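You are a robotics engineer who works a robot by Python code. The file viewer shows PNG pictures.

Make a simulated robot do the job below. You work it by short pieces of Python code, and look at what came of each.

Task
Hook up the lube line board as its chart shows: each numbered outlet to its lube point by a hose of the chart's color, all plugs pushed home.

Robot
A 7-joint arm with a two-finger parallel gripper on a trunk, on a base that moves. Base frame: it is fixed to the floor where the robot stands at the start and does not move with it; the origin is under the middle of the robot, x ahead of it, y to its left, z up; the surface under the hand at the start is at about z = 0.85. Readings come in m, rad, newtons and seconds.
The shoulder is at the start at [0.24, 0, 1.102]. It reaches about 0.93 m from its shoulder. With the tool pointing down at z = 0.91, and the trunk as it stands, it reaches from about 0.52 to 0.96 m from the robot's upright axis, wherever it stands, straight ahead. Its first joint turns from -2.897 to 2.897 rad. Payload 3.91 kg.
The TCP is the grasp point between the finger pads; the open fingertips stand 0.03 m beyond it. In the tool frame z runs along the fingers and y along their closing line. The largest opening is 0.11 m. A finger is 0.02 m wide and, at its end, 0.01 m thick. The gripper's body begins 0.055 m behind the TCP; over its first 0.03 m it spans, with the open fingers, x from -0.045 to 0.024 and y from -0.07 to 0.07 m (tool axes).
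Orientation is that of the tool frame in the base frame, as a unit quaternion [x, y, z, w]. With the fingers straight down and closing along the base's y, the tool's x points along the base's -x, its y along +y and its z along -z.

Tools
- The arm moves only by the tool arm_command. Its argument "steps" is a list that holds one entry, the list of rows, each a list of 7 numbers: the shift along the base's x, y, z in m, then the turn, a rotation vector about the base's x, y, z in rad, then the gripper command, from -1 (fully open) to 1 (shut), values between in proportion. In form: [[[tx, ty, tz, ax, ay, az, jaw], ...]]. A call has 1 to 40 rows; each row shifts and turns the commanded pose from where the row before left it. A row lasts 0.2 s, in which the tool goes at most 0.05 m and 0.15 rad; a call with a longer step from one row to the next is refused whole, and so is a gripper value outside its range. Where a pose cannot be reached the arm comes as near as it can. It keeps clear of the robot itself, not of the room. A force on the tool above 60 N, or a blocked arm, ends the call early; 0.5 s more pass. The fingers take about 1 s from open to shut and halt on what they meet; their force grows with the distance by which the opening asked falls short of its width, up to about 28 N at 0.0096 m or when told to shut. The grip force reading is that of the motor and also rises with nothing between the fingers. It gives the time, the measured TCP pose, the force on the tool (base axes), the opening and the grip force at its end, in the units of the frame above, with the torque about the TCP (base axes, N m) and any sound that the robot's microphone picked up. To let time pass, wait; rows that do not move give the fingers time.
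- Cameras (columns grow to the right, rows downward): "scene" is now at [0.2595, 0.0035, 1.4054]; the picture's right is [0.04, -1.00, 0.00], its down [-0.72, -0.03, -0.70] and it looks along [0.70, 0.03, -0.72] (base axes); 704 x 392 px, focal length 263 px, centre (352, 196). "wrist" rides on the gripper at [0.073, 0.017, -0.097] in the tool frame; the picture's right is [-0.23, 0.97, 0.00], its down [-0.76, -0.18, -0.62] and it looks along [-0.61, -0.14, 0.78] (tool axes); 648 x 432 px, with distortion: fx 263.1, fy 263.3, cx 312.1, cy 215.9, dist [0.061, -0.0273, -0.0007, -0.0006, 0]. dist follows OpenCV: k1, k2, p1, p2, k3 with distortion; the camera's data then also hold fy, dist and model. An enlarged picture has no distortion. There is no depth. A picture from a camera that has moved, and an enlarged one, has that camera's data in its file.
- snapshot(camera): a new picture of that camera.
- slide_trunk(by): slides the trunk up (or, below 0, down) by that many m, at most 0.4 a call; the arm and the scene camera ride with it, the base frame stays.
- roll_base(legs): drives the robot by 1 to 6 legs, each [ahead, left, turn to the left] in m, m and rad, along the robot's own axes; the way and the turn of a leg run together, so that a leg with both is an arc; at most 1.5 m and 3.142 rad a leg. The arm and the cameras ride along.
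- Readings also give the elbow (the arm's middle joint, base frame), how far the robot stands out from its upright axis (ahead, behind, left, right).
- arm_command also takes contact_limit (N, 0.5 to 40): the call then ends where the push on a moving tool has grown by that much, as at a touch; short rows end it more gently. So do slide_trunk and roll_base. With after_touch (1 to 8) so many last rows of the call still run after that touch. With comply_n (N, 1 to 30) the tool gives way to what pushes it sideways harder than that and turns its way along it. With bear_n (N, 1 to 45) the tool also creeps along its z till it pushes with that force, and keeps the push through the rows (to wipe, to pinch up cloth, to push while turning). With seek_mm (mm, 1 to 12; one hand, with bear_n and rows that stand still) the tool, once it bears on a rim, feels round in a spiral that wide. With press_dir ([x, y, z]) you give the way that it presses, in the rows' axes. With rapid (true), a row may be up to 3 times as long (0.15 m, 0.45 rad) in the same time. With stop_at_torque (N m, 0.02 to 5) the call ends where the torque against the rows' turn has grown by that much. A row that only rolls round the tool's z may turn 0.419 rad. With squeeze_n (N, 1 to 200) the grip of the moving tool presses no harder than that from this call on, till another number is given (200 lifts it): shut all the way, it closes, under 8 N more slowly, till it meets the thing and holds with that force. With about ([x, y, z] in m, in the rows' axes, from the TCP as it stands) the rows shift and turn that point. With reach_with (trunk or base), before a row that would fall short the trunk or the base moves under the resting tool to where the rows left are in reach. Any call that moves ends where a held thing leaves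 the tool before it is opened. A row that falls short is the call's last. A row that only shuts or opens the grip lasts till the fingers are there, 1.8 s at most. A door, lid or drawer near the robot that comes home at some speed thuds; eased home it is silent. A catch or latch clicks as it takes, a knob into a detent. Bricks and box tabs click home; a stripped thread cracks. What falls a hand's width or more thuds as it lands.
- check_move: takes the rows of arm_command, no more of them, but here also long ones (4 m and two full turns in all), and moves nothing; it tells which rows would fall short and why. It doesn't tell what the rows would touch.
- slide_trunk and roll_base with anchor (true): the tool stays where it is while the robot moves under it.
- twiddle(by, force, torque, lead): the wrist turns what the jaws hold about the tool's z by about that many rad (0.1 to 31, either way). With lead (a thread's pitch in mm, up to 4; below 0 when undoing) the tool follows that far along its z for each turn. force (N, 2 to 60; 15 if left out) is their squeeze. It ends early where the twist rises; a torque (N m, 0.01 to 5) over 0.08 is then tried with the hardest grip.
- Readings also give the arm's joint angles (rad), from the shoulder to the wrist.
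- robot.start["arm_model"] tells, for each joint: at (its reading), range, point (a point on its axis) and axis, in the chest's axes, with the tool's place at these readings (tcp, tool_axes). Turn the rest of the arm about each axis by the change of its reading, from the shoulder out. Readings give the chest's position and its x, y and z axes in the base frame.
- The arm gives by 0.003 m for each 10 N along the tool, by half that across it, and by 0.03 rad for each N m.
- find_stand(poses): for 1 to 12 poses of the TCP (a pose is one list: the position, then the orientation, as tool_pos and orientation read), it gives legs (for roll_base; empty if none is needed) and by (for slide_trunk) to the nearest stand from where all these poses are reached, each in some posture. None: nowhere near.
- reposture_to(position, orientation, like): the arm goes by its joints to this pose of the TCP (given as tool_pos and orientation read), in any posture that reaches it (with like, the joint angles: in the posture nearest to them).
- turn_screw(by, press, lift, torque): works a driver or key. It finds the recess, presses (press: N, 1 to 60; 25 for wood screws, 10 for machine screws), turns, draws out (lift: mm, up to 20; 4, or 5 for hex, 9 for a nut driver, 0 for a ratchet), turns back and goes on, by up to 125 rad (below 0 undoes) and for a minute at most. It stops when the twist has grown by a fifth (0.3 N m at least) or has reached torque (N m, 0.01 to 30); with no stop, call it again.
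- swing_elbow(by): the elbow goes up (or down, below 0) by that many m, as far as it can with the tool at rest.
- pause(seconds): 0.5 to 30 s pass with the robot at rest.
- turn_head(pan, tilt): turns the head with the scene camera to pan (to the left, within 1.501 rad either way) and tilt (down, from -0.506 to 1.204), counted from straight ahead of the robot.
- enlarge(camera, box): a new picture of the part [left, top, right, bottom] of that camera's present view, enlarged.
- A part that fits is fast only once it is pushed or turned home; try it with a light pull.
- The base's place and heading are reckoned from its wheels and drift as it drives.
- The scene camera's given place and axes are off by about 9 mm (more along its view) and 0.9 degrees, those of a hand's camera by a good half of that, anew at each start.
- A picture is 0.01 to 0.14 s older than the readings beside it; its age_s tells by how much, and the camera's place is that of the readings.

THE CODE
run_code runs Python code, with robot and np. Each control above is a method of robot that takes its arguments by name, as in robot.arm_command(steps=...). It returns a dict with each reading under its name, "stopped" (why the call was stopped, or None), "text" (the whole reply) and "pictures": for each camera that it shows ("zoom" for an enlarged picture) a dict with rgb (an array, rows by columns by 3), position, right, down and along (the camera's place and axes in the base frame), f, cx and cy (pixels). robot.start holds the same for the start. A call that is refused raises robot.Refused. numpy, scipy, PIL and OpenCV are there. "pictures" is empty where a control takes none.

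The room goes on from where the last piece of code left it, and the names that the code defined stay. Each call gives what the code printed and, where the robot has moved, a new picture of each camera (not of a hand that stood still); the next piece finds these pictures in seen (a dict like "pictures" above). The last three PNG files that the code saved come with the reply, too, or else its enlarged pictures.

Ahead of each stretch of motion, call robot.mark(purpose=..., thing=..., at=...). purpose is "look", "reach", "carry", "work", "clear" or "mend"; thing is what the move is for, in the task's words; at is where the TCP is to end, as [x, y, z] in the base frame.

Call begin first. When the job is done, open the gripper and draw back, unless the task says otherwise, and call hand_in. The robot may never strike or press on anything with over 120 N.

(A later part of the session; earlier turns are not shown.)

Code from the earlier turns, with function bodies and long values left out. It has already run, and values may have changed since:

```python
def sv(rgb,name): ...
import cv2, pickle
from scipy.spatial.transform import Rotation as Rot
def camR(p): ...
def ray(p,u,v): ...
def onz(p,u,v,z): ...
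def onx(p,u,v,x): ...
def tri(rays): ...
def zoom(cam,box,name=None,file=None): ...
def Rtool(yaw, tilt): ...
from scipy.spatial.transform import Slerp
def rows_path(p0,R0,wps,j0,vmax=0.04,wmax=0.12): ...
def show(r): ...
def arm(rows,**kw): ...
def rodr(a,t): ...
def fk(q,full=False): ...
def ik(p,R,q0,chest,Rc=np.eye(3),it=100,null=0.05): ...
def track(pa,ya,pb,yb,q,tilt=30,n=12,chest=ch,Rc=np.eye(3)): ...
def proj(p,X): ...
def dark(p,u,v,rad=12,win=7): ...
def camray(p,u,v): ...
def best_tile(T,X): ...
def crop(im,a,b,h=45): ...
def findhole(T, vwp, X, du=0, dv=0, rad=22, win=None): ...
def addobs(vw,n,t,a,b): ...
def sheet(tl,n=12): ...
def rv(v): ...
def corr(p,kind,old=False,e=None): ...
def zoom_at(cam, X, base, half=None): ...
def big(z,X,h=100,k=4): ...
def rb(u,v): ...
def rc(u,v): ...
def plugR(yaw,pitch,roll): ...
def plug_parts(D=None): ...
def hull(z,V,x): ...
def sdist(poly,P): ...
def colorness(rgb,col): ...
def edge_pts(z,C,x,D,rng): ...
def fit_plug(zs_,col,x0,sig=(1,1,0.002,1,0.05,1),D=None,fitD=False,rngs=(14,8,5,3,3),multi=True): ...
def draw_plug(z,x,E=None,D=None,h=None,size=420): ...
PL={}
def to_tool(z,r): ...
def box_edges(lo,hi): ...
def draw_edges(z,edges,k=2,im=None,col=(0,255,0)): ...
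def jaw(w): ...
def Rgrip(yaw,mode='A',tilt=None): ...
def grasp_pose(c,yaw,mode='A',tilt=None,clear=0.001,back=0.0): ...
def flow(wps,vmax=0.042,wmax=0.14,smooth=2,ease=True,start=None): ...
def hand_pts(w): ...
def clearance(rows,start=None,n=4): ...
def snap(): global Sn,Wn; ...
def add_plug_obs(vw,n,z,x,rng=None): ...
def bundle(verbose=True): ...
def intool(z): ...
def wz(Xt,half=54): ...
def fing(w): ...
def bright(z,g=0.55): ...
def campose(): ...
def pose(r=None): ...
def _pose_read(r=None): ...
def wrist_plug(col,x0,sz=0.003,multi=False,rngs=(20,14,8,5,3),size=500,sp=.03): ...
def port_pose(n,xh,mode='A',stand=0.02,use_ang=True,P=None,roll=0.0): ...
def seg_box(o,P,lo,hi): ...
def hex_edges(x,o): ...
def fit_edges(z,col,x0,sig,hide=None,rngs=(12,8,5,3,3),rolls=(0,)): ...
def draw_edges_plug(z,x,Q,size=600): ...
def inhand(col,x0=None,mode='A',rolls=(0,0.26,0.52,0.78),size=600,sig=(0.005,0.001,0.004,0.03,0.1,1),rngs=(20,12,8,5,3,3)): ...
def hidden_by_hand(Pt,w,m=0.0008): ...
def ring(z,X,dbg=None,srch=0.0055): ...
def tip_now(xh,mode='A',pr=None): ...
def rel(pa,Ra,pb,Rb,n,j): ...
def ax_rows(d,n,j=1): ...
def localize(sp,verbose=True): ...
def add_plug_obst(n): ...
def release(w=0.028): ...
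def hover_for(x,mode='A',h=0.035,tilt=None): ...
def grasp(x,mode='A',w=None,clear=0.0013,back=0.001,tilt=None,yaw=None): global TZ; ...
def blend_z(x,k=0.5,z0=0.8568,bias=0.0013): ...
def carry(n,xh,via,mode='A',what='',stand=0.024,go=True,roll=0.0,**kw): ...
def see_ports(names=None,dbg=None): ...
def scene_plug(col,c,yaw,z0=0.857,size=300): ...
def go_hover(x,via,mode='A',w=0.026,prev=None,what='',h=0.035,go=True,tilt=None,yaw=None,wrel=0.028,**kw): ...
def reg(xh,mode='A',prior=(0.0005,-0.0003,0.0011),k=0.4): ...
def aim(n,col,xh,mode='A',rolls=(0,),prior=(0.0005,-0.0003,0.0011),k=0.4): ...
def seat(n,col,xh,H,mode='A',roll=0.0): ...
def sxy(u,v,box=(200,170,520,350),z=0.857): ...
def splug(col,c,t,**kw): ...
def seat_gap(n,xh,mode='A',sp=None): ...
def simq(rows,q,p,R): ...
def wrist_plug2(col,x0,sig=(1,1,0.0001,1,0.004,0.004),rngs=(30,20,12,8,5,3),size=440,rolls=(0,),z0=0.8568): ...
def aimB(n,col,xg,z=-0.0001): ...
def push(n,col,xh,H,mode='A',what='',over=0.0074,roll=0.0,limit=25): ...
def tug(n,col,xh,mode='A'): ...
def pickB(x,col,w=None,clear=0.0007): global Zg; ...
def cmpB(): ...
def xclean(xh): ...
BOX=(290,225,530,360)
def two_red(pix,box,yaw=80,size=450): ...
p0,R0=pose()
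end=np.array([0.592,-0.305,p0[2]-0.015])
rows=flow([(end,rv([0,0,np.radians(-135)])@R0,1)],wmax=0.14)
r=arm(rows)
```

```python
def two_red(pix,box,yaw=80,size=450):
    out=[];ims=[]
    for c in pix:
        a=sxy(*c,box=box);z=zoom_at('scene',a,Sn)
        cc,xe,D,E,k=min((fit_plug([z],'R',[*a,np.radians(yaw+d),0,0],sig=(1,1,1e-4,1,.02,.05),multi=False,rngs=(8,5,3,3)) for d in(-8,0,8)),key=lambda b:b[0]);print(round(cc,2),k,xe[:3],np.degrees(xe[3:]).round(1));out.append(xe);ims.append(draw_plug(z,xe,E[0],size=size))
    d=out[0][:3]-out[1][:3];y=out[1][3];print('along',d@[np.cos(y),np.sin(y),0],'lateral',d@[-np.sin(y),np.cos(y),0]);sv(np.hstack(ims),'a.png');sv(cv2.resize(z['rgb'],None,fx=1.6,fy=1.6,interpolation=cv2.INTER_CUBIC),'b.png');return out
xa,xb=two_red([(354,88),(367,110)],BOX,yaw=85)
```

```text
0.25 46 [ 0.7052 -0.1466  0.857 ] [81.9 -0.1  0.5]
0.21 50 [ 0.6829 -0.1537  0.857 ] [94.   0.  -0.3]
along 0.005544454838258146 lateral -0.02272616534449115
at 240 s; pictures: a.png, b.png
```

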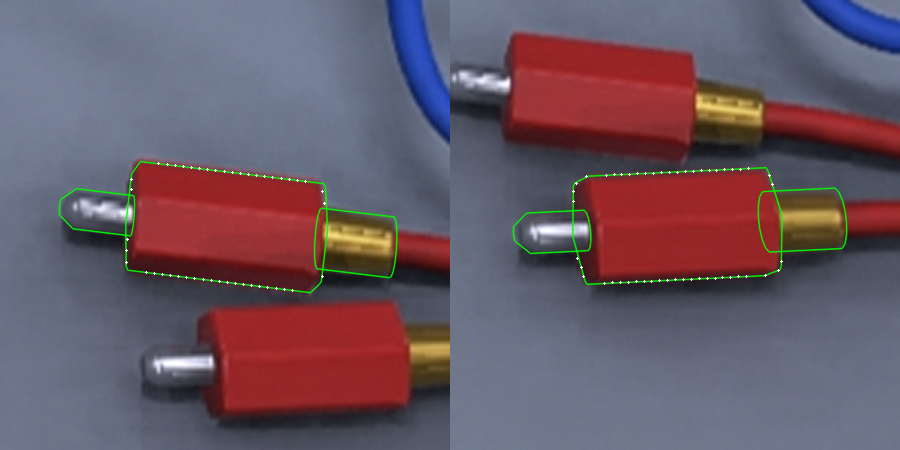

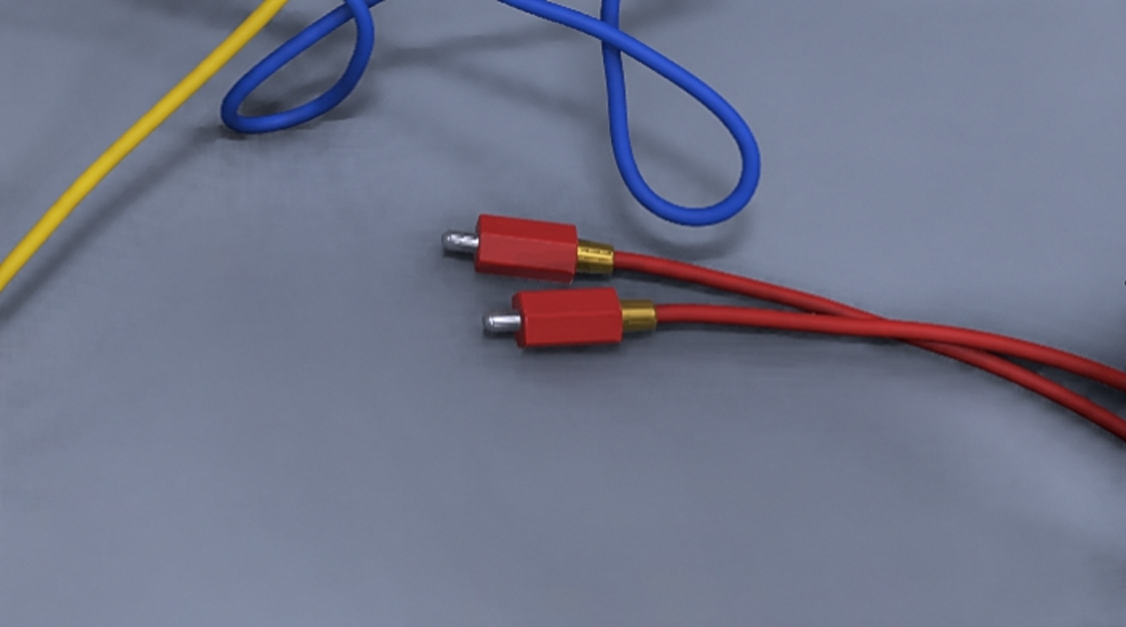

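```python
p0,R0=pose();end=np.array([0.592,-0.282,p0[2]-0.004])
rows=flow([(end,rv([0,0,np.radians(55)])@R0,1)],wmax=0.14)
robot.mark(purpose='work',thing='part the two red plugs',at=list(map(float,end)))
r=arm(rows);show(r);snap();sv(zoom('scene',BOX)['rgb'],'c.png')
```

```text
{'stopped': None, 'time': 241.7, 'tool_pos': [0.5938, -0.2827, 0.8907], 'orientation': [1.0, 0.011, 0.0, 0.0], 'contact_force': [-0.1, -0.9, 0.0], 'moment': [-0.01, 0.01, -0.01], 'width': 0.0042, 'grip_force': 11.5, 'joint angles': [1.691, 1.529, -1.536, 1.981, -1.595, 1.618, 0.283], 'elbow': [0.2384, -0.3597, 1.0827]}
{"joints allow a turn about the tool's z of": [2.793, -3.142]}
cam in tool [ 0.0705  0.0188 -0.0976] fk [ 0.5916 -0.2817  0.8907] read [0.5938, -0.2827, 0.8907]
at 242 s; pictures: scene, wrist, c.png
```

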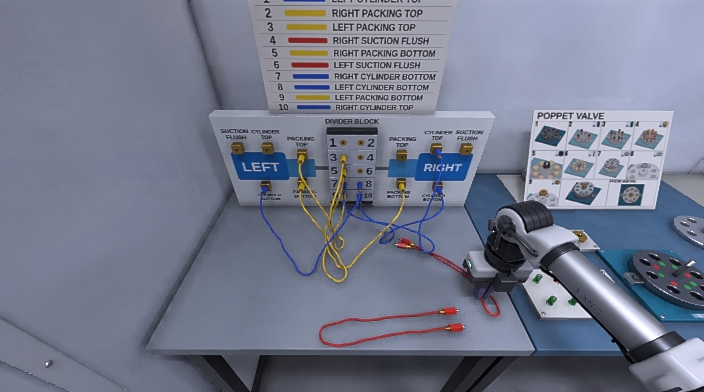

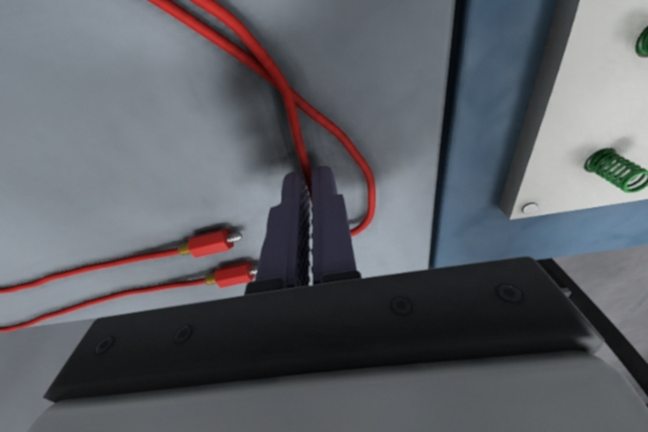

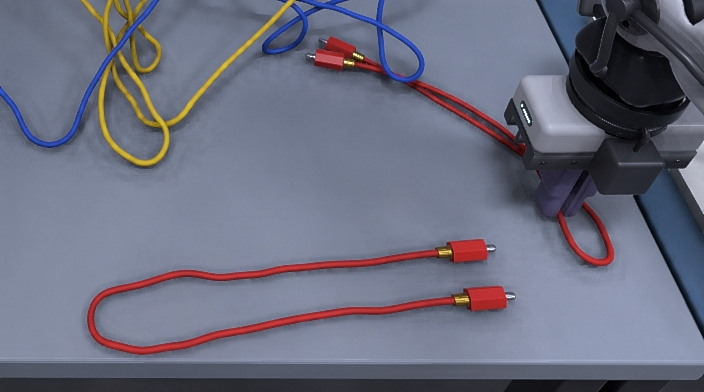

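```python
p0,R0=pose();end=np.array([0.552,-0.305,p0[2]-0.002])
rows=flow([(end,rv([0,0,np.radians(32)])@R0,1)],vmax=0.015,wmax=0.14)
robot.mark(purpose='mend',thing='red plugs back into the open',at=list(map(float,end)))
r=arm(rows);show(r);snap();sv(zoom('scene',BOX)['rgb'],'c.png')
```

```text
{'stopped': None, 'time': 243.3, 'tool_pos': [0.552, -0.303, 0.8892], 'orientation': [0.958, 0.285, -0.001, 0.0], 'contact_force': [0.3, 0.8, -0.2], 'moment': [-0.01, -0.02, 0.01], 'width': 0.0042, 'grip_force': 11.3, 'joint angles': [1.812, 1.511, -1.55, 2.035, -1.613, 1.618, -0.34], 'elbow': [0.1954, -0.3512, 1.0768]}
{"joints allow a turn about the tool's z of": [3.316, -2.618]}
cam in tool [ 0.0736  0.0165 -0.0957] fk [ 0.5524 -0.3026  0.8887] read [0.552, -0.303, 0.8892]
at 243 s; pictures: scene, wrist, c.png
```

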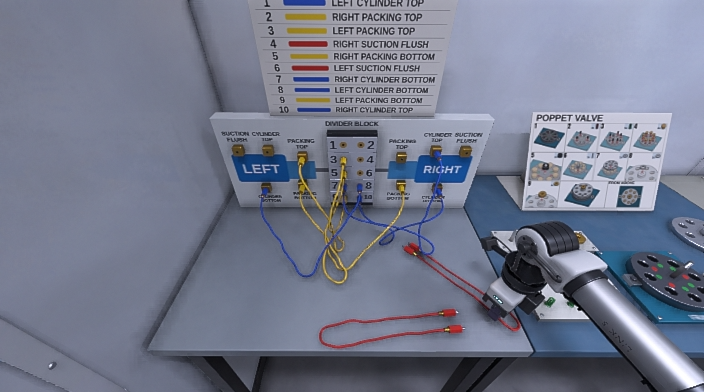

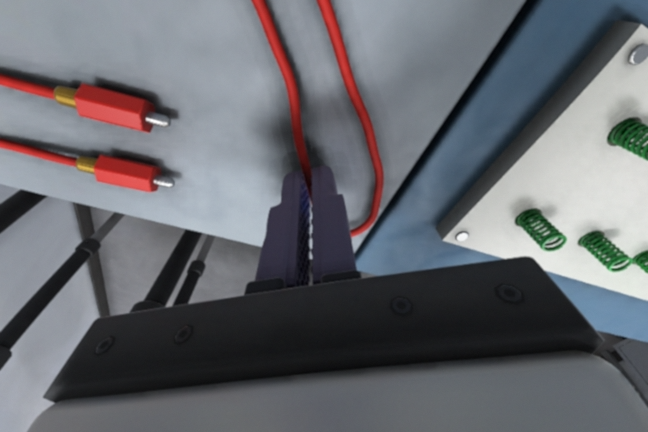

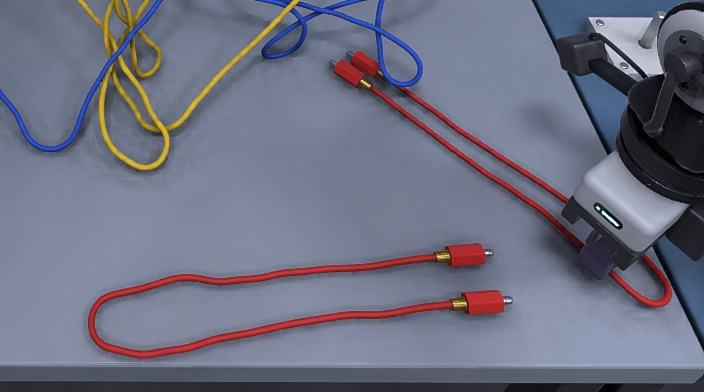

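```python
p0,R0=pose();end=np.array([0.595,-0.30,p0[2]])
rows=flow([(end,rv([0,0,np.radians(58)])@R0,1)],vmax=0.015,wmax=0.12)
robot.mark(purpose='mend',thing='red plugs back into the open',at=list(map(float,end)))
r=arm(rows);show(r);snap();sv(zoom('scene',BOX)['rgb'],'c.png')
```

```text
{'stopped': None, 'time': 245.9, 'tool_pos': [0.5949, -0.3, 0.8882], 'orientation': [0.701, 0.713, 0.001, -0.002], 'contact_force': [-0.4, 1.0, 0.0], 'moment': [0.01, 0.04, -0.01], 'width': 0.0042, 'grip_force': 12.0, 'joint angles': [1.691, 1.539, -1.564, 1.929, -1.593, 1.59, -1.333], 'elbow': [0.2333, -0.3565, 1.0893]}
{"joints allow a turn about the tool's z of": [4.363, -1.571]}
cam in tool [ 0.0718  0.0182 -0.0982] fk [ 0.5952 -0.2994  0.8889] read [0.5949, -0.3, 0.8882]
at 246 s; pictures: scene, wrist, c.png
```

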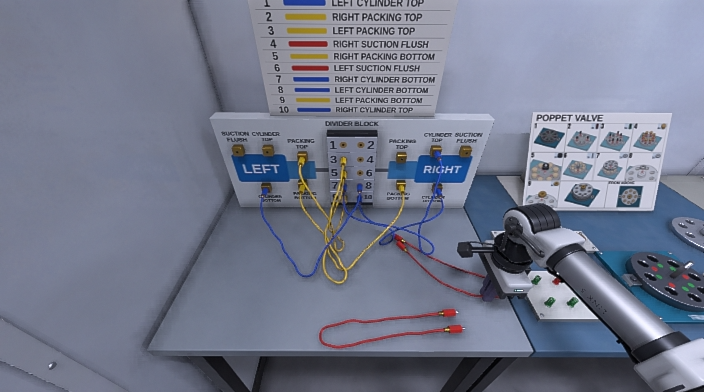

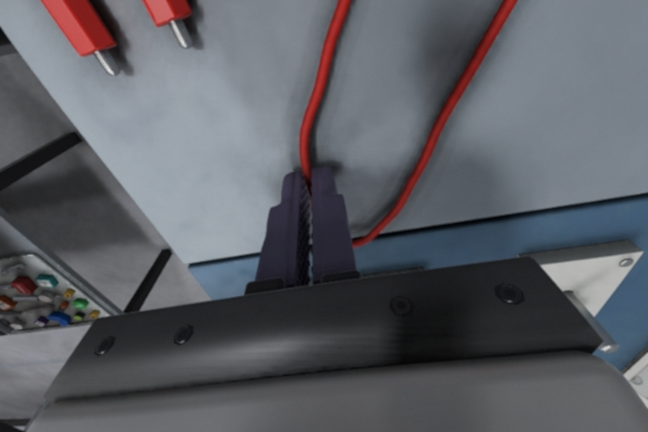

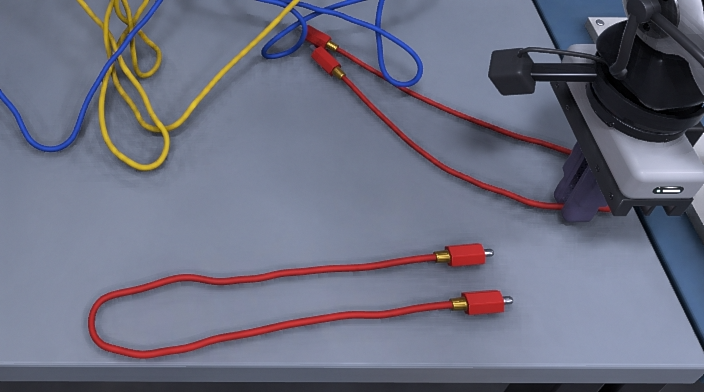

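```python
xa,xb=two_red([(318,37),(326,60)],BOX,yaw=40)
z=zoom_at('scene',xb[:3]+[0,-0.02,0],Sn);sv(cv2.resize(z['rgb'],None,fx=1.8,fy=1.8,interpolation=cv2.INTER_CUBIC),'b.png')
```

```text
0.62 30 [ 0.7724 -0.122   0.857 ] [52.4  0.  -7.6]
0.3 40 [ 0.7433 -0.1275  0.857 ] [33.3  0.   0.5]
along 0.02733965594465239 lateral -0.011337167756152757
at 246 s; pictures: a.png, b.png
```

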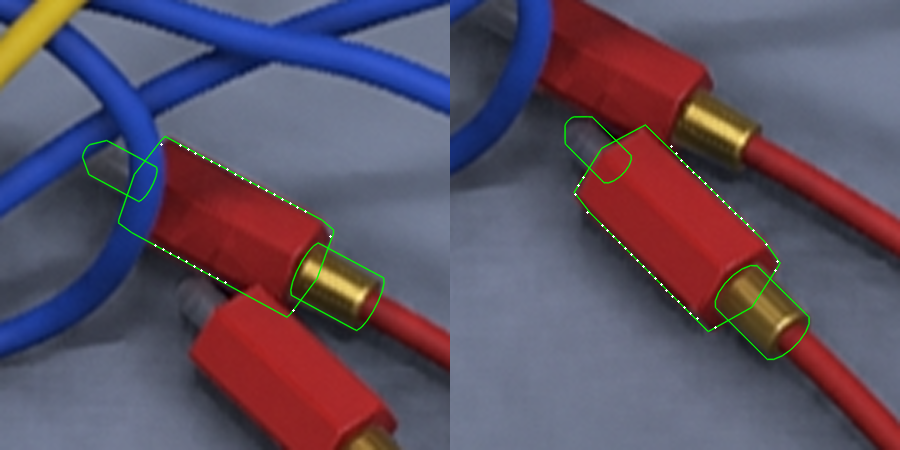

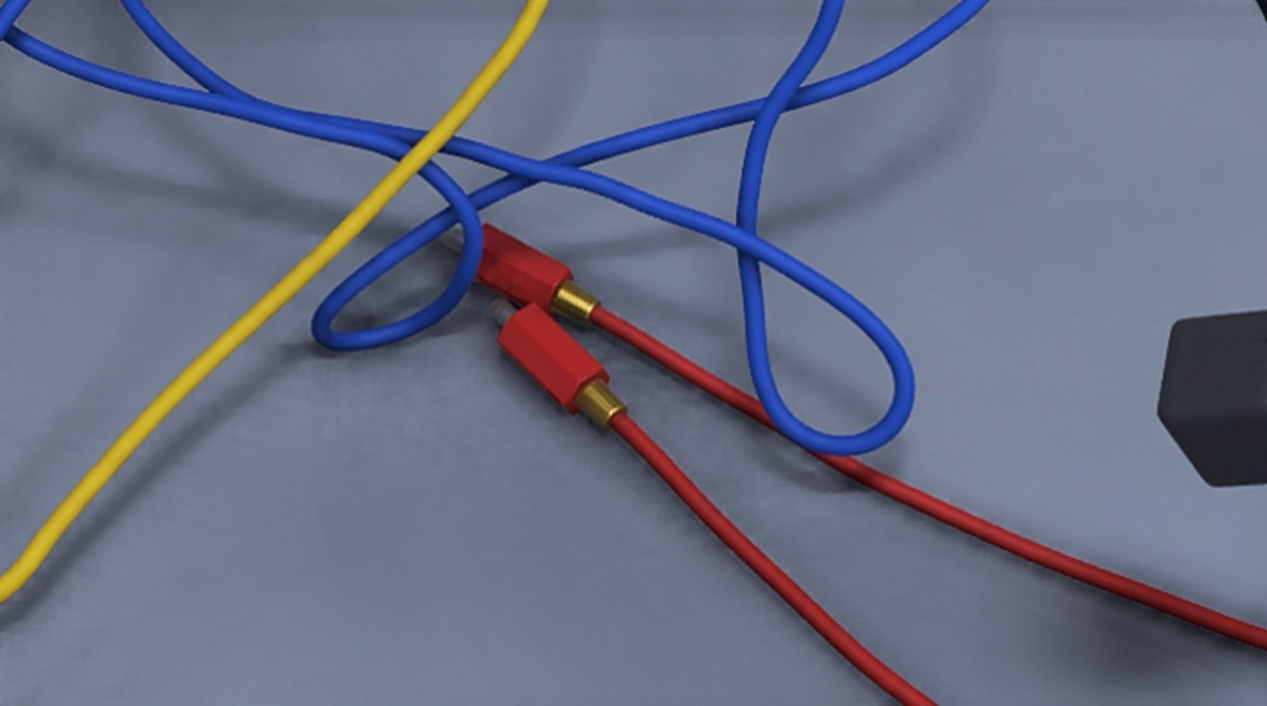

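```python
p0,R0=pose();Rv=lambda d: Rgrip(np.radians(d),'B',0.01)
end=np.array([0.55,-0.32,0.889])
rows=flow([(np.array([0.55,-0.25,0.97]),Rv(80),1),(np.array([0.495,-0.12,1.05]),Rv(62),1),(np.array([0.49,-0.15,1.05]),Rv(66),1),(np.array([0.52,-0.27,0.97]),Rv(100),1),(end,Rv(120),1)],vmax=0.028)
t=robot.check_move(steps=[rows])['text'];print(len(rows),t)
if t.startswith('every'):
    robot.mark(purpose='mend',thing='red plugs into the open, one ahead of the other',at=list(map(float,end)))
    r=arm(rows);show(r);snap();sv(zoom('scene',BOX)['rgb'],'c.png')
```

```text
22 every row is in reach
{'stopped': None, 'time': 250.7, 'tool_pos': [0.5482, -0.3191, 0.8866], 'orientation': [0.501, 0.866, 0.002, 0.002], 'contact_force': [0.3, 0.1, 0.6], 'moment': [0.03, 0.03, 0.0], 'width': 0.0042, 'grip_force': 11.5, 'joint angles': [1.831, 1.501, -1.545, 2.007, -1.621, 1.618, -1.902], 'elbow': [0.1899, -0.3515, 1.0759]}
{"joints allow a turn about the tool's z of": [4.887, -1.047]}
cam in tool [ 0.0723  0.0167 -0.0974] fk [ 0.5491 -0.3182  0.8876] read [0.5482, -0.3191, 0.8866]
at 251 s; pictures: scene, wrist, c.png
```

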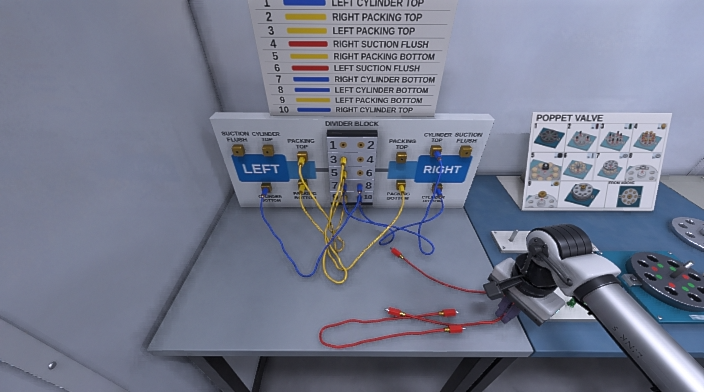

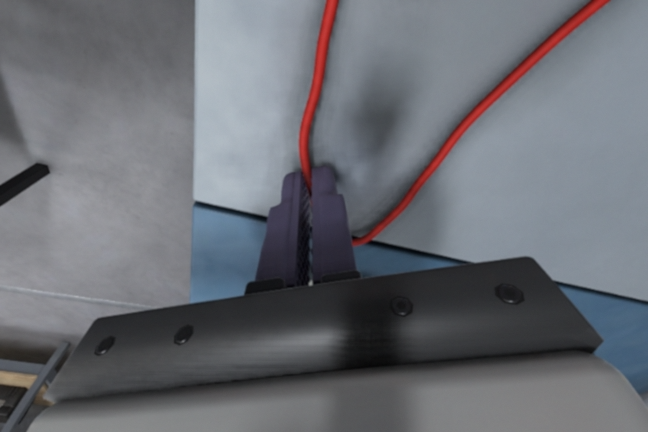

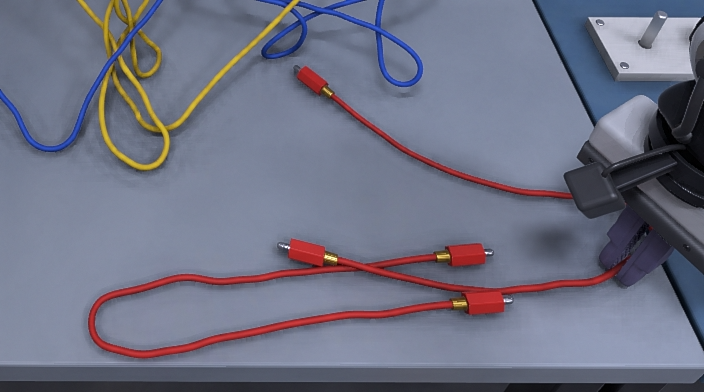

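```python
end=np.array([0.572,-0.285,0.892])
rows=flow([(end,Rv(84),1)],vmax=0.012,wmax=0.12)
robot.mark(purpose='carry',thing='red hose laid down with both plugs free',at=list(map(float,end)))
r=arm(rows);show(r);snap();sv(zoom('scene',BOX)['rgb'],'c.png')
```

```text
{'stopped': None, 'time': 252.8, 'tool_pos': [0.5728, -0.2846, 0.8927], 'orientation': [0.741, 0.672, -0.001, 0.001], 'contact_force': [0.0, -0.4, 0.0], 'moment': [-0.01, 0.0, 0.0], 'width': 0.0042, 'grip_force': 11.2, 'joint angles': [1.747, 1.484, -1.534, 2.032, -1.637, 1.644, -1.175], 'elbow': [0.2158, -0.3566, 1.0773]}
{"joints allow a turn about the tool's z of": [4.189, -1.745]}
cam in tool [ 0.0723  0.0155 -0.0965] fk [ 0.5718 -0.2839  0.8923] read [0.5728, -0.2846, 0.8927]
at 253 s; pictures: scene, wrist, c.png
```

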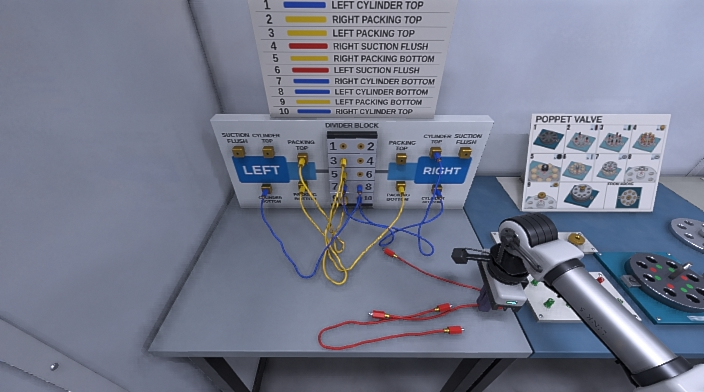

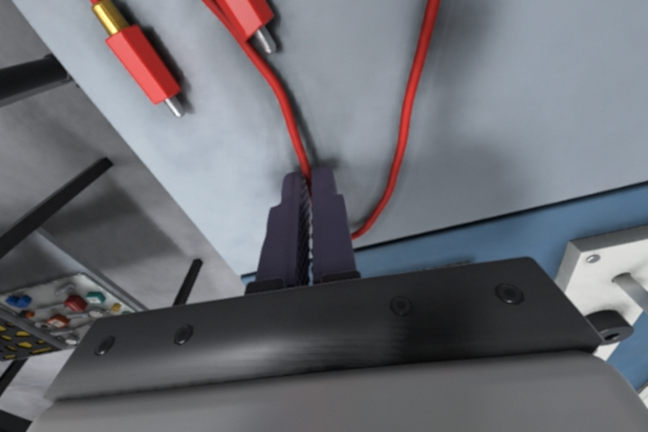

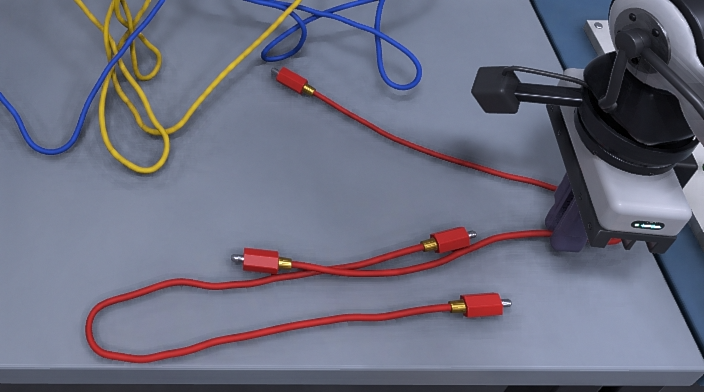

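```python
a,b=sxy(292,80,box=BOX),sxy(274,69,box=BOX);x,im=scene_plug('R',a,np.arctan2(b[1]-a[1],b[0]-a[0]));PL['R1a']=x
robot.mark(purpose='clear',thing='red hose strand',at=list(map(float,pose()[0]+[0,0,0.05])))
p0,R0=pose();r=arm([[0,0,-0.008,0,0,0,1],[0,0,0,0,0,0,jaw(0.022)]],squeeze_n=200);print(r['width'],r['contact_force']);snap()
sv(zoom('scene',BOX)['rgb'],'b.png')
x,im=scene_plug('R',x[:3],x[3]);PL['R1a']=x;p0,R0=pose()
rows=go_hover(x,[(p0+[0.005,0.01,0.07],Rgrip(np.radians(78),'B',10))],mode='B',w=0.026,what='first plug of the red hose for RIGHT SUCTION FLUSH')
x,im2=wrist_plug2('R',PL['R1a'],size=400);xf,im3=wrist_plug2('R',x,sig=(1,1,0.01,1,0.05,0.2),rngs=(8,5,3,3),size=400);sv(np.hstack([cv2.resize(im,(400,400)),im2,im3]),'a.png')
```

```text
scene plug 0.25 46 [ 0.7231 -0.0938  0.857 ] [53.7 -0.  -0.1]
0.0225 [0.1, -0.1, 0.8]
cam in tool [ 0.0732  0.0163 -0.0953] fk [ 0.5722 -0.2835  0.883 ] read [0.5724, -0.2853, 0.8841]
scene plug 0.25 44 [ 0.7228 -0.0931  0.857 ] [54.1  0.  -0.1]
11 [('table', (0.0133, 0)), ('plugRPB', (0.0943, 10)), ('plugRCT', (0.1097, 9)), ('plug10', (0.1213, 9))] every row is in reach
{'stopped': None, 'time': 256.5, 'tool_pos': [0.713, -0.107, 0.9151], 'orientation': [0.838, 0.427, 0.303, -0.155], 'contact_force': [-0.4, -0.1, 1.2], 'moment': [0.02, 0.0, -0.03], 'width': 0.0256, 'grip_force': 0.0, 'joint angles': [1.499, 1.222, -1.421, 1.983, -1.503, 1.23, -0.517], 'elbow': [0.3043, -0.3313, 0.9832]}
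{"joints allow a turn about the tool's z of": [3.491, -2.443]}
cam in tool [ 0.0727  0.0177 -0.0977] fk [ 0.7119 -0.1082  0.9152] read [0.713, -0.107, 0.9151]
plug 0.68 253 [ 0.7232 -0.0937  0.8568] [54.2 -0.  -3.6]
plug 0.69 256 [ 0.7232 -0.0937  0.8564] [54.4 -0.7 -3.7]
at 257 s; pictures: scene, wrist, b.png, a.png
```

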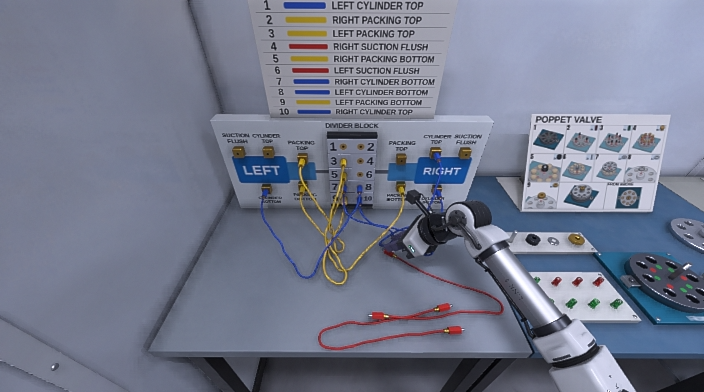

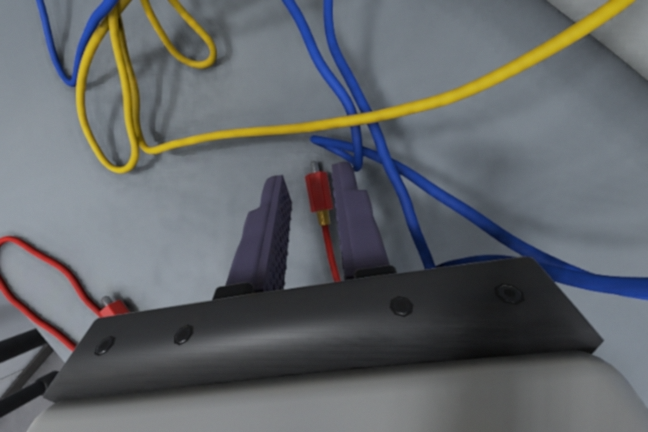

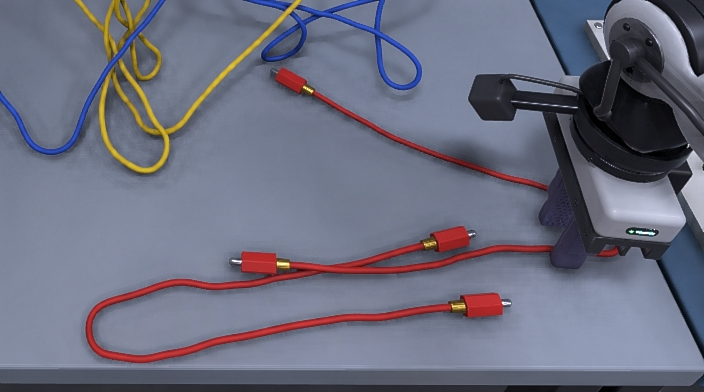

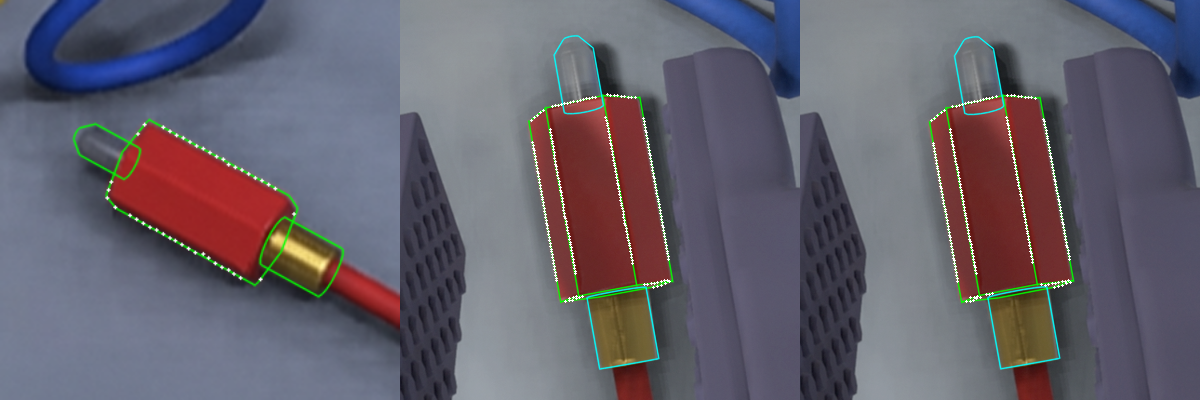

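```python
ok,xg,xh=pickB(x,'R')
if ok:
    p0,R0=pose();mid=np.array([0.735,-0.325,1.125])
    rows=flow([(p0+[-0.02,-0.02,0.07],Rgrip(np.radians(48),'B'),1),(np.array([0.66,-0.24,1.07]),Rgrip(np.radians(22),'B'),1),(mid,Rgrip(np.radians(4),'B'),1)])
    t=robot.check_move(steps=[rows])['text'];print(len(rows),clearance(rows),t)
    if t.startswith('every'):
        robot.mark(purpose='carry',thing='red hose plug to RIGHT SUCTION FLUSH',at=list(map(float,port_pose('RSF',xh,'B',stand=-0.01)[0])))
        r=arm(rows);show(r);snap();sv(zoom('scene',BOX)['rgb'],'c.png')
```

```text
4 [('table', (0.0005, 3)), ('plugRPB', (0.0917, 1)), ('plugRCT', (0.1098, 0)), ('plug10', (0.1205, 0))]
width 0.0147 grip 28.2 force [0.2, 0.4, -0.3]
cam in tool [ 0.0724  0.0178 -0.0949] fk [ 0.7117 -0.1072  0.88  ] read [0.712, -0.1064, 0.8807]
in hand 0.56 220 [-2.05  0.47 -0.22] [ 0.9 -0.1 -2.6] tip [20.95  0.84 -0.27]
11 [('table', (0.0104, 0)), ('plugRPB', (0.0957, 0)), ('plugRCT', (0.1169, 9)), ('plugRCB', (0.1242, 0))] every row is in reach
{'stopped': None, 'time': 261.7, 'tool_pos': [0.7345, -0.3237, 1.1262], 'orientation': [0.939, 0.032, 0.342, -0.014], 'contact_force': [0.0, -0.3, -0.1], 'moment': [-0.01, -0.02, 0.02], 'width': 0.0147, 'grip_force': 28.6, 'joint angles': [1.578, 1.609, -1.133, 1.7, -1.534, 1.302, 0.098], 'elbow': [0.2745, -0.3567, 1.1297]}
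{"joints allow a turn about the tool's z of": [2.967, -2.967]}
cam in tool [ 0.0716  0.0178 -0.0959] fk [ 0.7335 -0.3239  1.1271] read [0.7345, -0.3237, 1.1262]
at 262 s; pictures: scene, wrist, b.png, c.png
```

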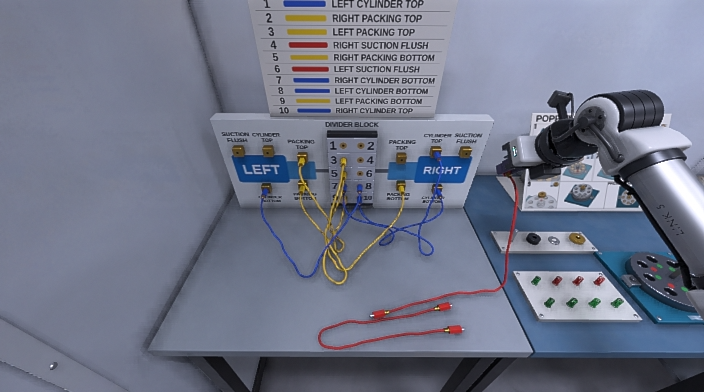

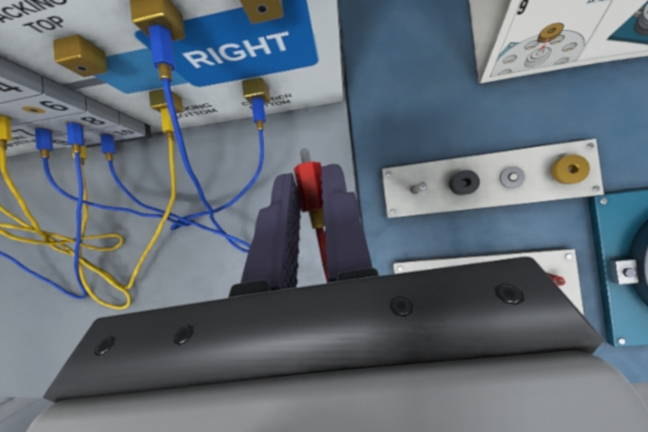

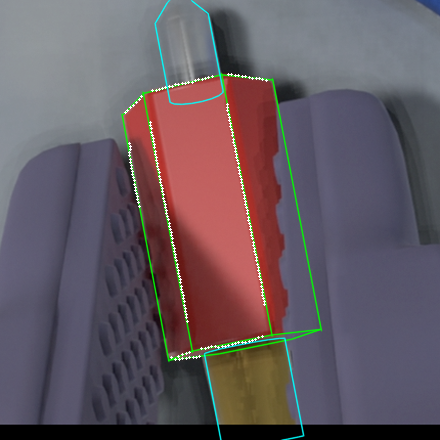

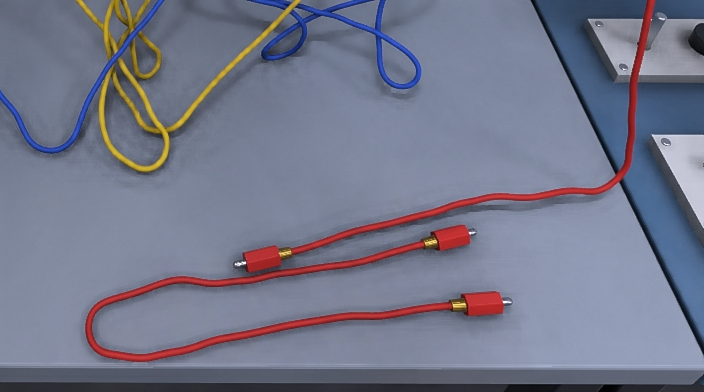

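```python
rows=carry('RSF',xh,[],mode='B',what='red hose plug to RIGHT SUCTION FLUSH')
xh,H=aimB('RSF','R',xg,z=-0.0005);cmpB()
```

```text
5 [('fitRSF', (0.0391, 3)), ('plugRCT', (0.051, 3)), ('board', (0.0568, 3)), ('fitRCT', (0.0619, 3))] every row is in reach
{'stopped': None, 'time': 263.1, 'tool_pos': [0.8233, -0.2963, 1.0892], 'orientation': [0.94, -0.003, 0.341, 0.001], 'contact_force': [-0.5, 0.2, -0.6], 'moment': [0.02, 0.01, -0.02], 'width': 0.0147, 'grip_force': 27.8, 'joint angles': [1.365, 1.625, -1.253, 1.559, -1.677, 1.211, 0.239], 'elbow': [0.3514, -0.3371, 1.1314]}
{"joints allow a turn about the tool's z of": [2.793, -3.142]}
cam in tool [ 0.0735  0.0178 -0.0957] fk [ 0.8229 -0.2954  1.0899] read [0.8233, -0.2963, 1.0892]
in hand 0.58 212 [-1.39  0.79 -2.97] [ 1.  -0.3 -2.7] tip [21.6   1.19 -3.09]
used [-1.67  0.56 -1.09] -0.05877213138009961
seen {'6': (-5.0, 4.0), 'RPT': (-2.3, 2.4), 'RSF': (-0.4, 1.8)}
view shift mm [-0.32  0.22 -0.43] deg [-0.02  0.08  0.08] cost 0.5
tip - hole mm [-22.44  -0.2   -0.28]
at 263 s; pictures: scene, wrist, a.png, c.png
```

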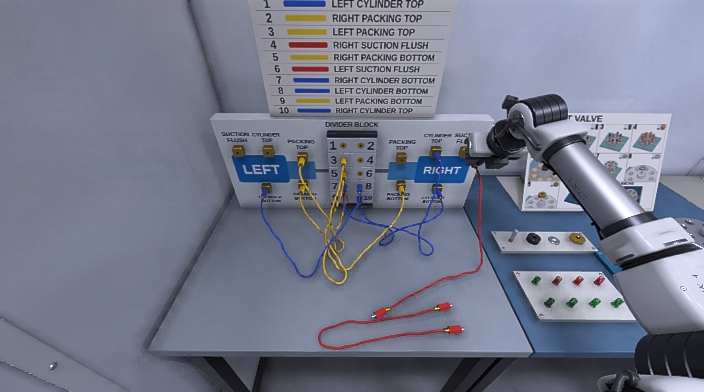

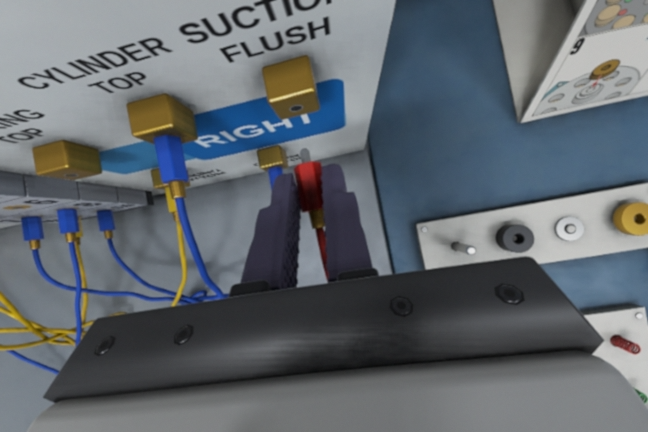

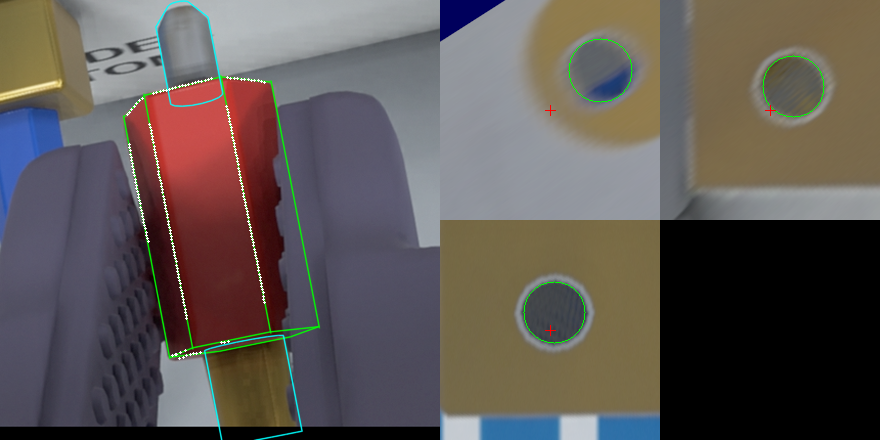

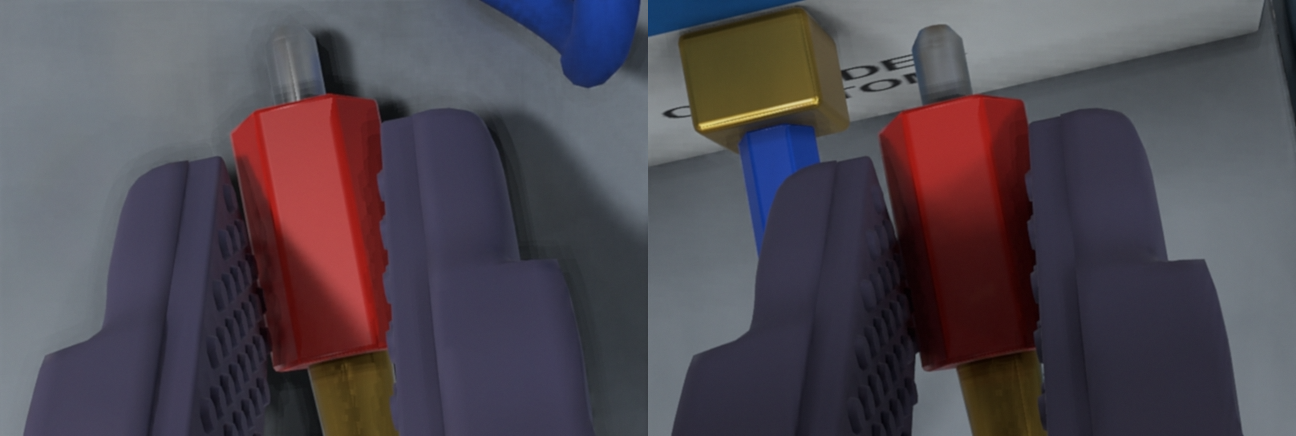

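```python
xh[2]=-0.0006
seat('RSF','R',xh,H,'B');sv(zoom('scene',BOX)['rgb'],'c.png')
```

```text
push: None [-15.8, 1.2, -2.1] [-16.56, 1.81, -1.75] heard snap
cam in tool [ 0.0721  0.0192 -0.0969] fk [ 0.8573 -0.2955  1.09  ] read [0.8574, -0.2951, 1.0891]
in hand 0.63 210 [-1.45  0.81 -3.14] [ 0.8  1.5 -2.7] tip [21.54  1.13 -2.52]
seen {'RPT': (6.0, -5.2)}
view shift mm [ 0.7  -0.11 -0.01] deg [-0.01 -0.04 -0.04] cost 0.2
face-port mm (by size) [ 0.81 -0.4  -1.92] gap on axis mm -0.4 miss 0.64
tug -8.2 [1.64, -0.17, -1.93] None None
cam in tool [ 0.0719  0.0192 -0.0964] fk [ 0.8567 -0.2962  1.0886] read [0.857, -0.295, 1.0887]
in hand 0.63 211 [-1.42  0.83 -3.32] [ 0.8  1.3 -2.7] tip [21.57  1.17 -2.79]
seen {'6': (0.4, -1.0), 'RPT': (0.9, -1.8)}
view shift mm [0.42 0.69 0.52] deg [-0.03 -0.    0.06] cost 0.5
face-port mm (by size) [ 0.92 -0.11 -2.02] gap on axis mm -0.45 miss 0.36
SEATED RSF
at 267 s; pictures: scene, wrist, a.png, b.png, c.png
```

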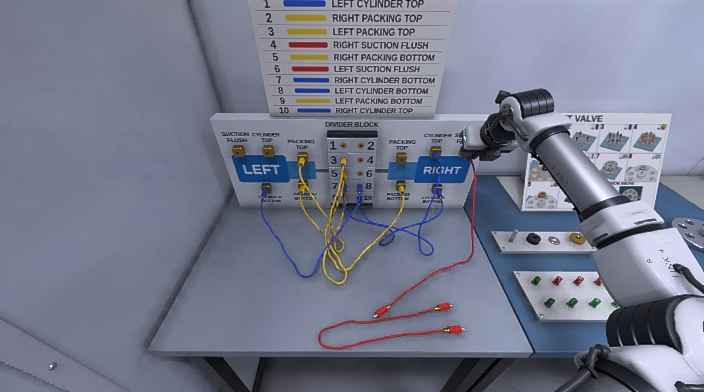

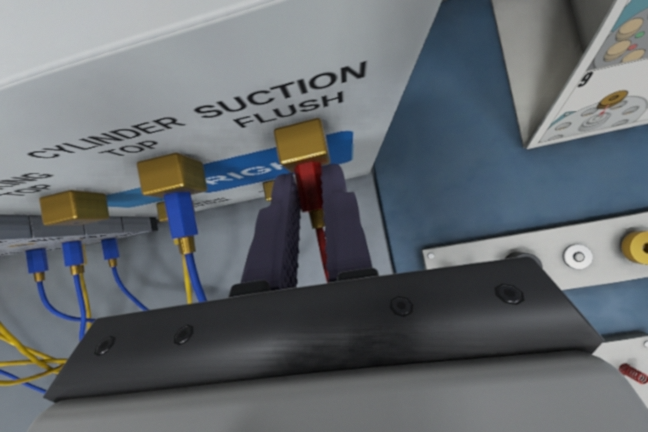

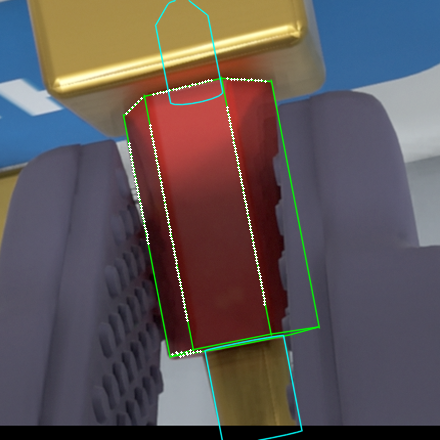

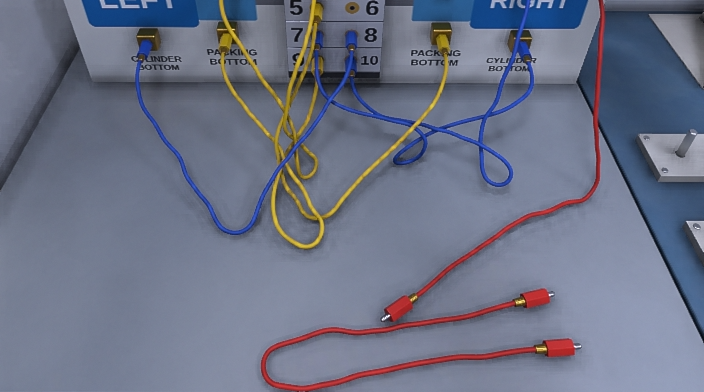

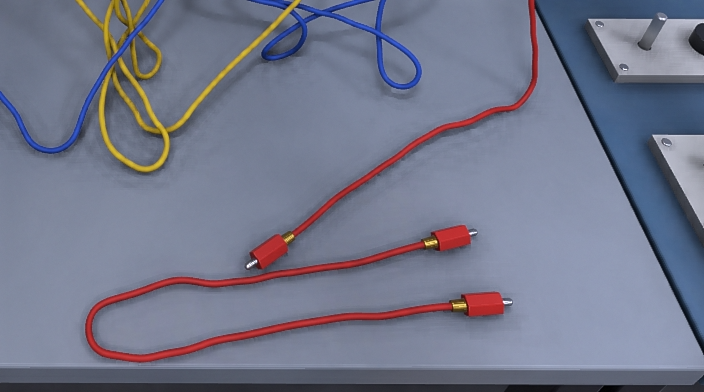

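```python
x,im=splug('R',(539,298),(556,294));PL['R2a']=x
p0,R0=pose();hp,hR,gp=hover_for(x,'A');Rm=Slerp([0,1],Rot.from_matrix([R0,hR]))(0.5).as_matrix()
rows=go_hover(x,[([0.66,-0.26,1.09],Rm)],mode='A',w=0.028,prev='RSF',what='first plug of the red hose for outlet 6')
x,im2=wrist_plug('R',PL['R2a'],sz=0.01,size=400);sv(np.hstack([cv2.resize(im,(400,400)),im2]),'a.png');print(blend_z(x)[:3],PL['R2a'][:3])
```

```text
scene plug 0.32 58 [ 0.5711 -0.2001  0.857 ] [-76.5  -0.1  -1.7]
21 [('table', (0.036, 18)), ('fitRSF', (0.0482, 0)), ('plugRCT', (0.0504, 0)), ('board', (0.0592, 0))] every row is in reach
released 0.0288 [0.0, -0.1, 0.2] None
{'stopped': None, 'time': 272.7, 'tool_pos': [0.5684, -0.1838, 0.9179], 'orientation': [0.598, 0.758, -0.162, 0.202], 'contact_force': [0.3, 0.6, 0.5], 'moment': [-0.02, 0.03, -0.01], 'width': 0.0288, 'grip_force': 0.2, 'joint angles': [1.496, 1.819, -1.698, 2.431, -1.897, 1.651, -0.84], 'elbow': [0.3088, -0.3391, 1.1908]}
{"joints allow a turn about the tool's z of": [4.014, -1.396]}
cam in tool [ 0.0725  0.0147 -0.0953] fk [ 0.5664 -0.1834  0.9183] read [0.5684, -0.1838, 0.9179]
plug 0.077 173 [ 0.5711 -0.2045  0.8535] [-76.    1.1  -1.4]
[ 0.5709 -0.2017  0.8558] [ 0.5711 -0.2001  0.857 ]
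at 273 s; pictures: scene, wrist, a.png
```

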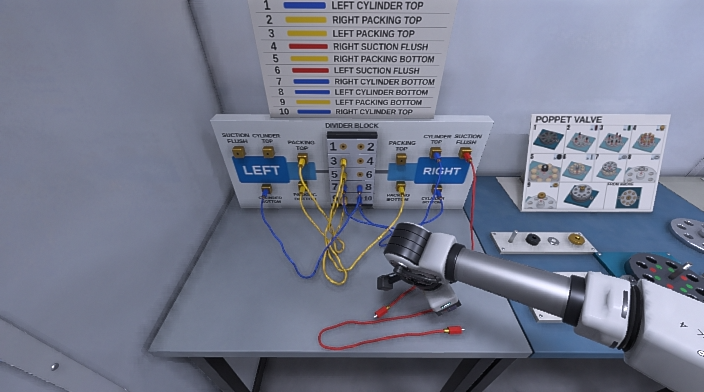

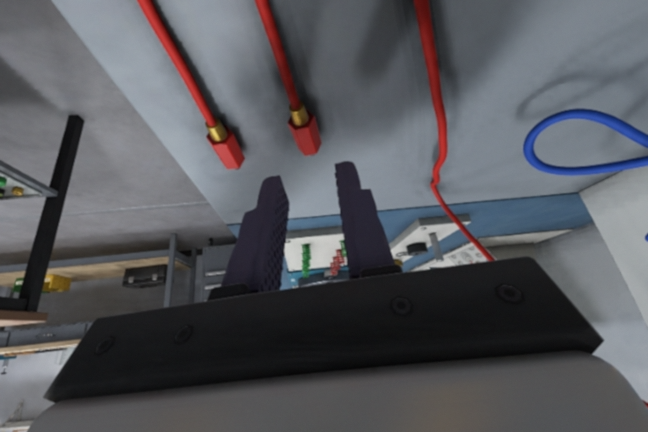

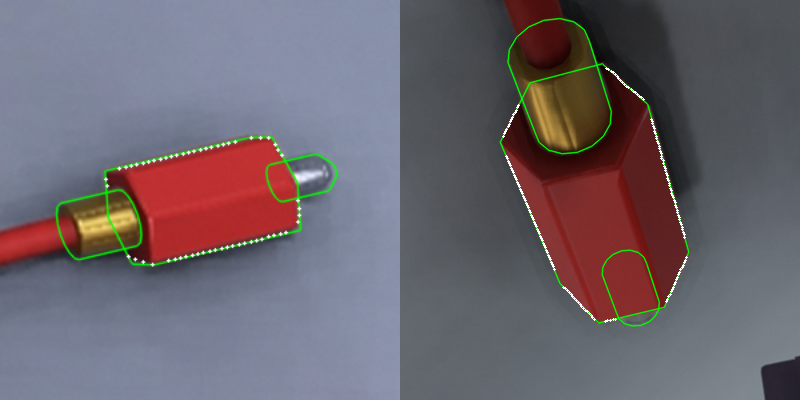

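```python
x=blend_z(x,k=0.35);ok=grasp(x)
xh,im=inhand('R',size=440);sv(im,'c.png')
if ok and abs(xh[3])<0.06 and abs(xh[4])<0.08:
    xh=reg(xh,k=0.3);xh[4]*=0.5;xh[3]*=0.4;p0,R0=pose()
    rows=carry('6',xh,[(p0+[0.01,0.01,0.08],Rgrip(np.radians(-68))),(np.array([0.64,-0.12,1.05]),Rgrip(np.radians(-38))),(np.array([0.73,-0.035,1.06]),Rgrip(np.radians(-6)))],what='red hose plug to outlet 6')
    xh,H=aim('6','R',xh,k=0.35);xh[3]*=0.4
```

```text
4 [('table', (0.0004, 3)), ('plugRPB', (0.2209, 3)), ('plugRCT', (0.2272, 0)), ('plugRCB', (0.232, 3))]
width 0.0147 grip 28.0 force [-0.1, -0.2, -0.3]
cam in tool [ 0.0726  0.0173 -0.0952] fk [ 0.5662 -0.1859  0.8823] read [0.5667, -0.1847, 0.8829]
in hand 0.59 199 [ 0.92 -0.55  0.98] [-0.9 -0.6  2.8] tip [23.92 -0.91  0.72]
15 [('plug3', (0.0161, 13)), ('plug5', (0.0187, 13)), ('plug8', (0.0309, 13)), ('plug7', (0.0362, 13))] every row is in reach
{'stopped': None, 'time': 278.7, 'tool_pos': [0.8233, -0.0123, 1.0234], 'orientation': [-0.004, 0.966, 0.001, 0.26], 'contact_force': [-1.1, -0.1, -1.2], 'moment': [0.02, 0.04, -0.01], 'width': 0.0147, 'grip_force': 28.7, 'joint angles': [0.998, 1.778, -1.482, 1.85, -1.761, 1.267, -2.211], 'elbow': [0.4615, -0.2701, 1.1854]}
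{"joints allow a turn about the tool's z of": [5.585, -0.698]}
cam in tool [ 0.0745  0.0163 -0.0962] fk [ 0.8231 -0.012   1.0235] read [0.8233, -0.0123, 1.0234]
in hand 0.5 182 [ 0.47 -0.29  1.18] [ 0.1 -0.8  1.4] tip [23.47 -0.26  0.86]
used [ 0.51 -0.29  1.16]
seen {}
seen {'6': (-0.0, -0.2)}
view shift mm [0.05 0.03 0.12] deg [-0.   -0.01  0.  ] cost 0.0
tip - hole mm [-24.05   1.89  -1.95]
at 279 s; pictures: scene, wrist, c.png, a.png
```

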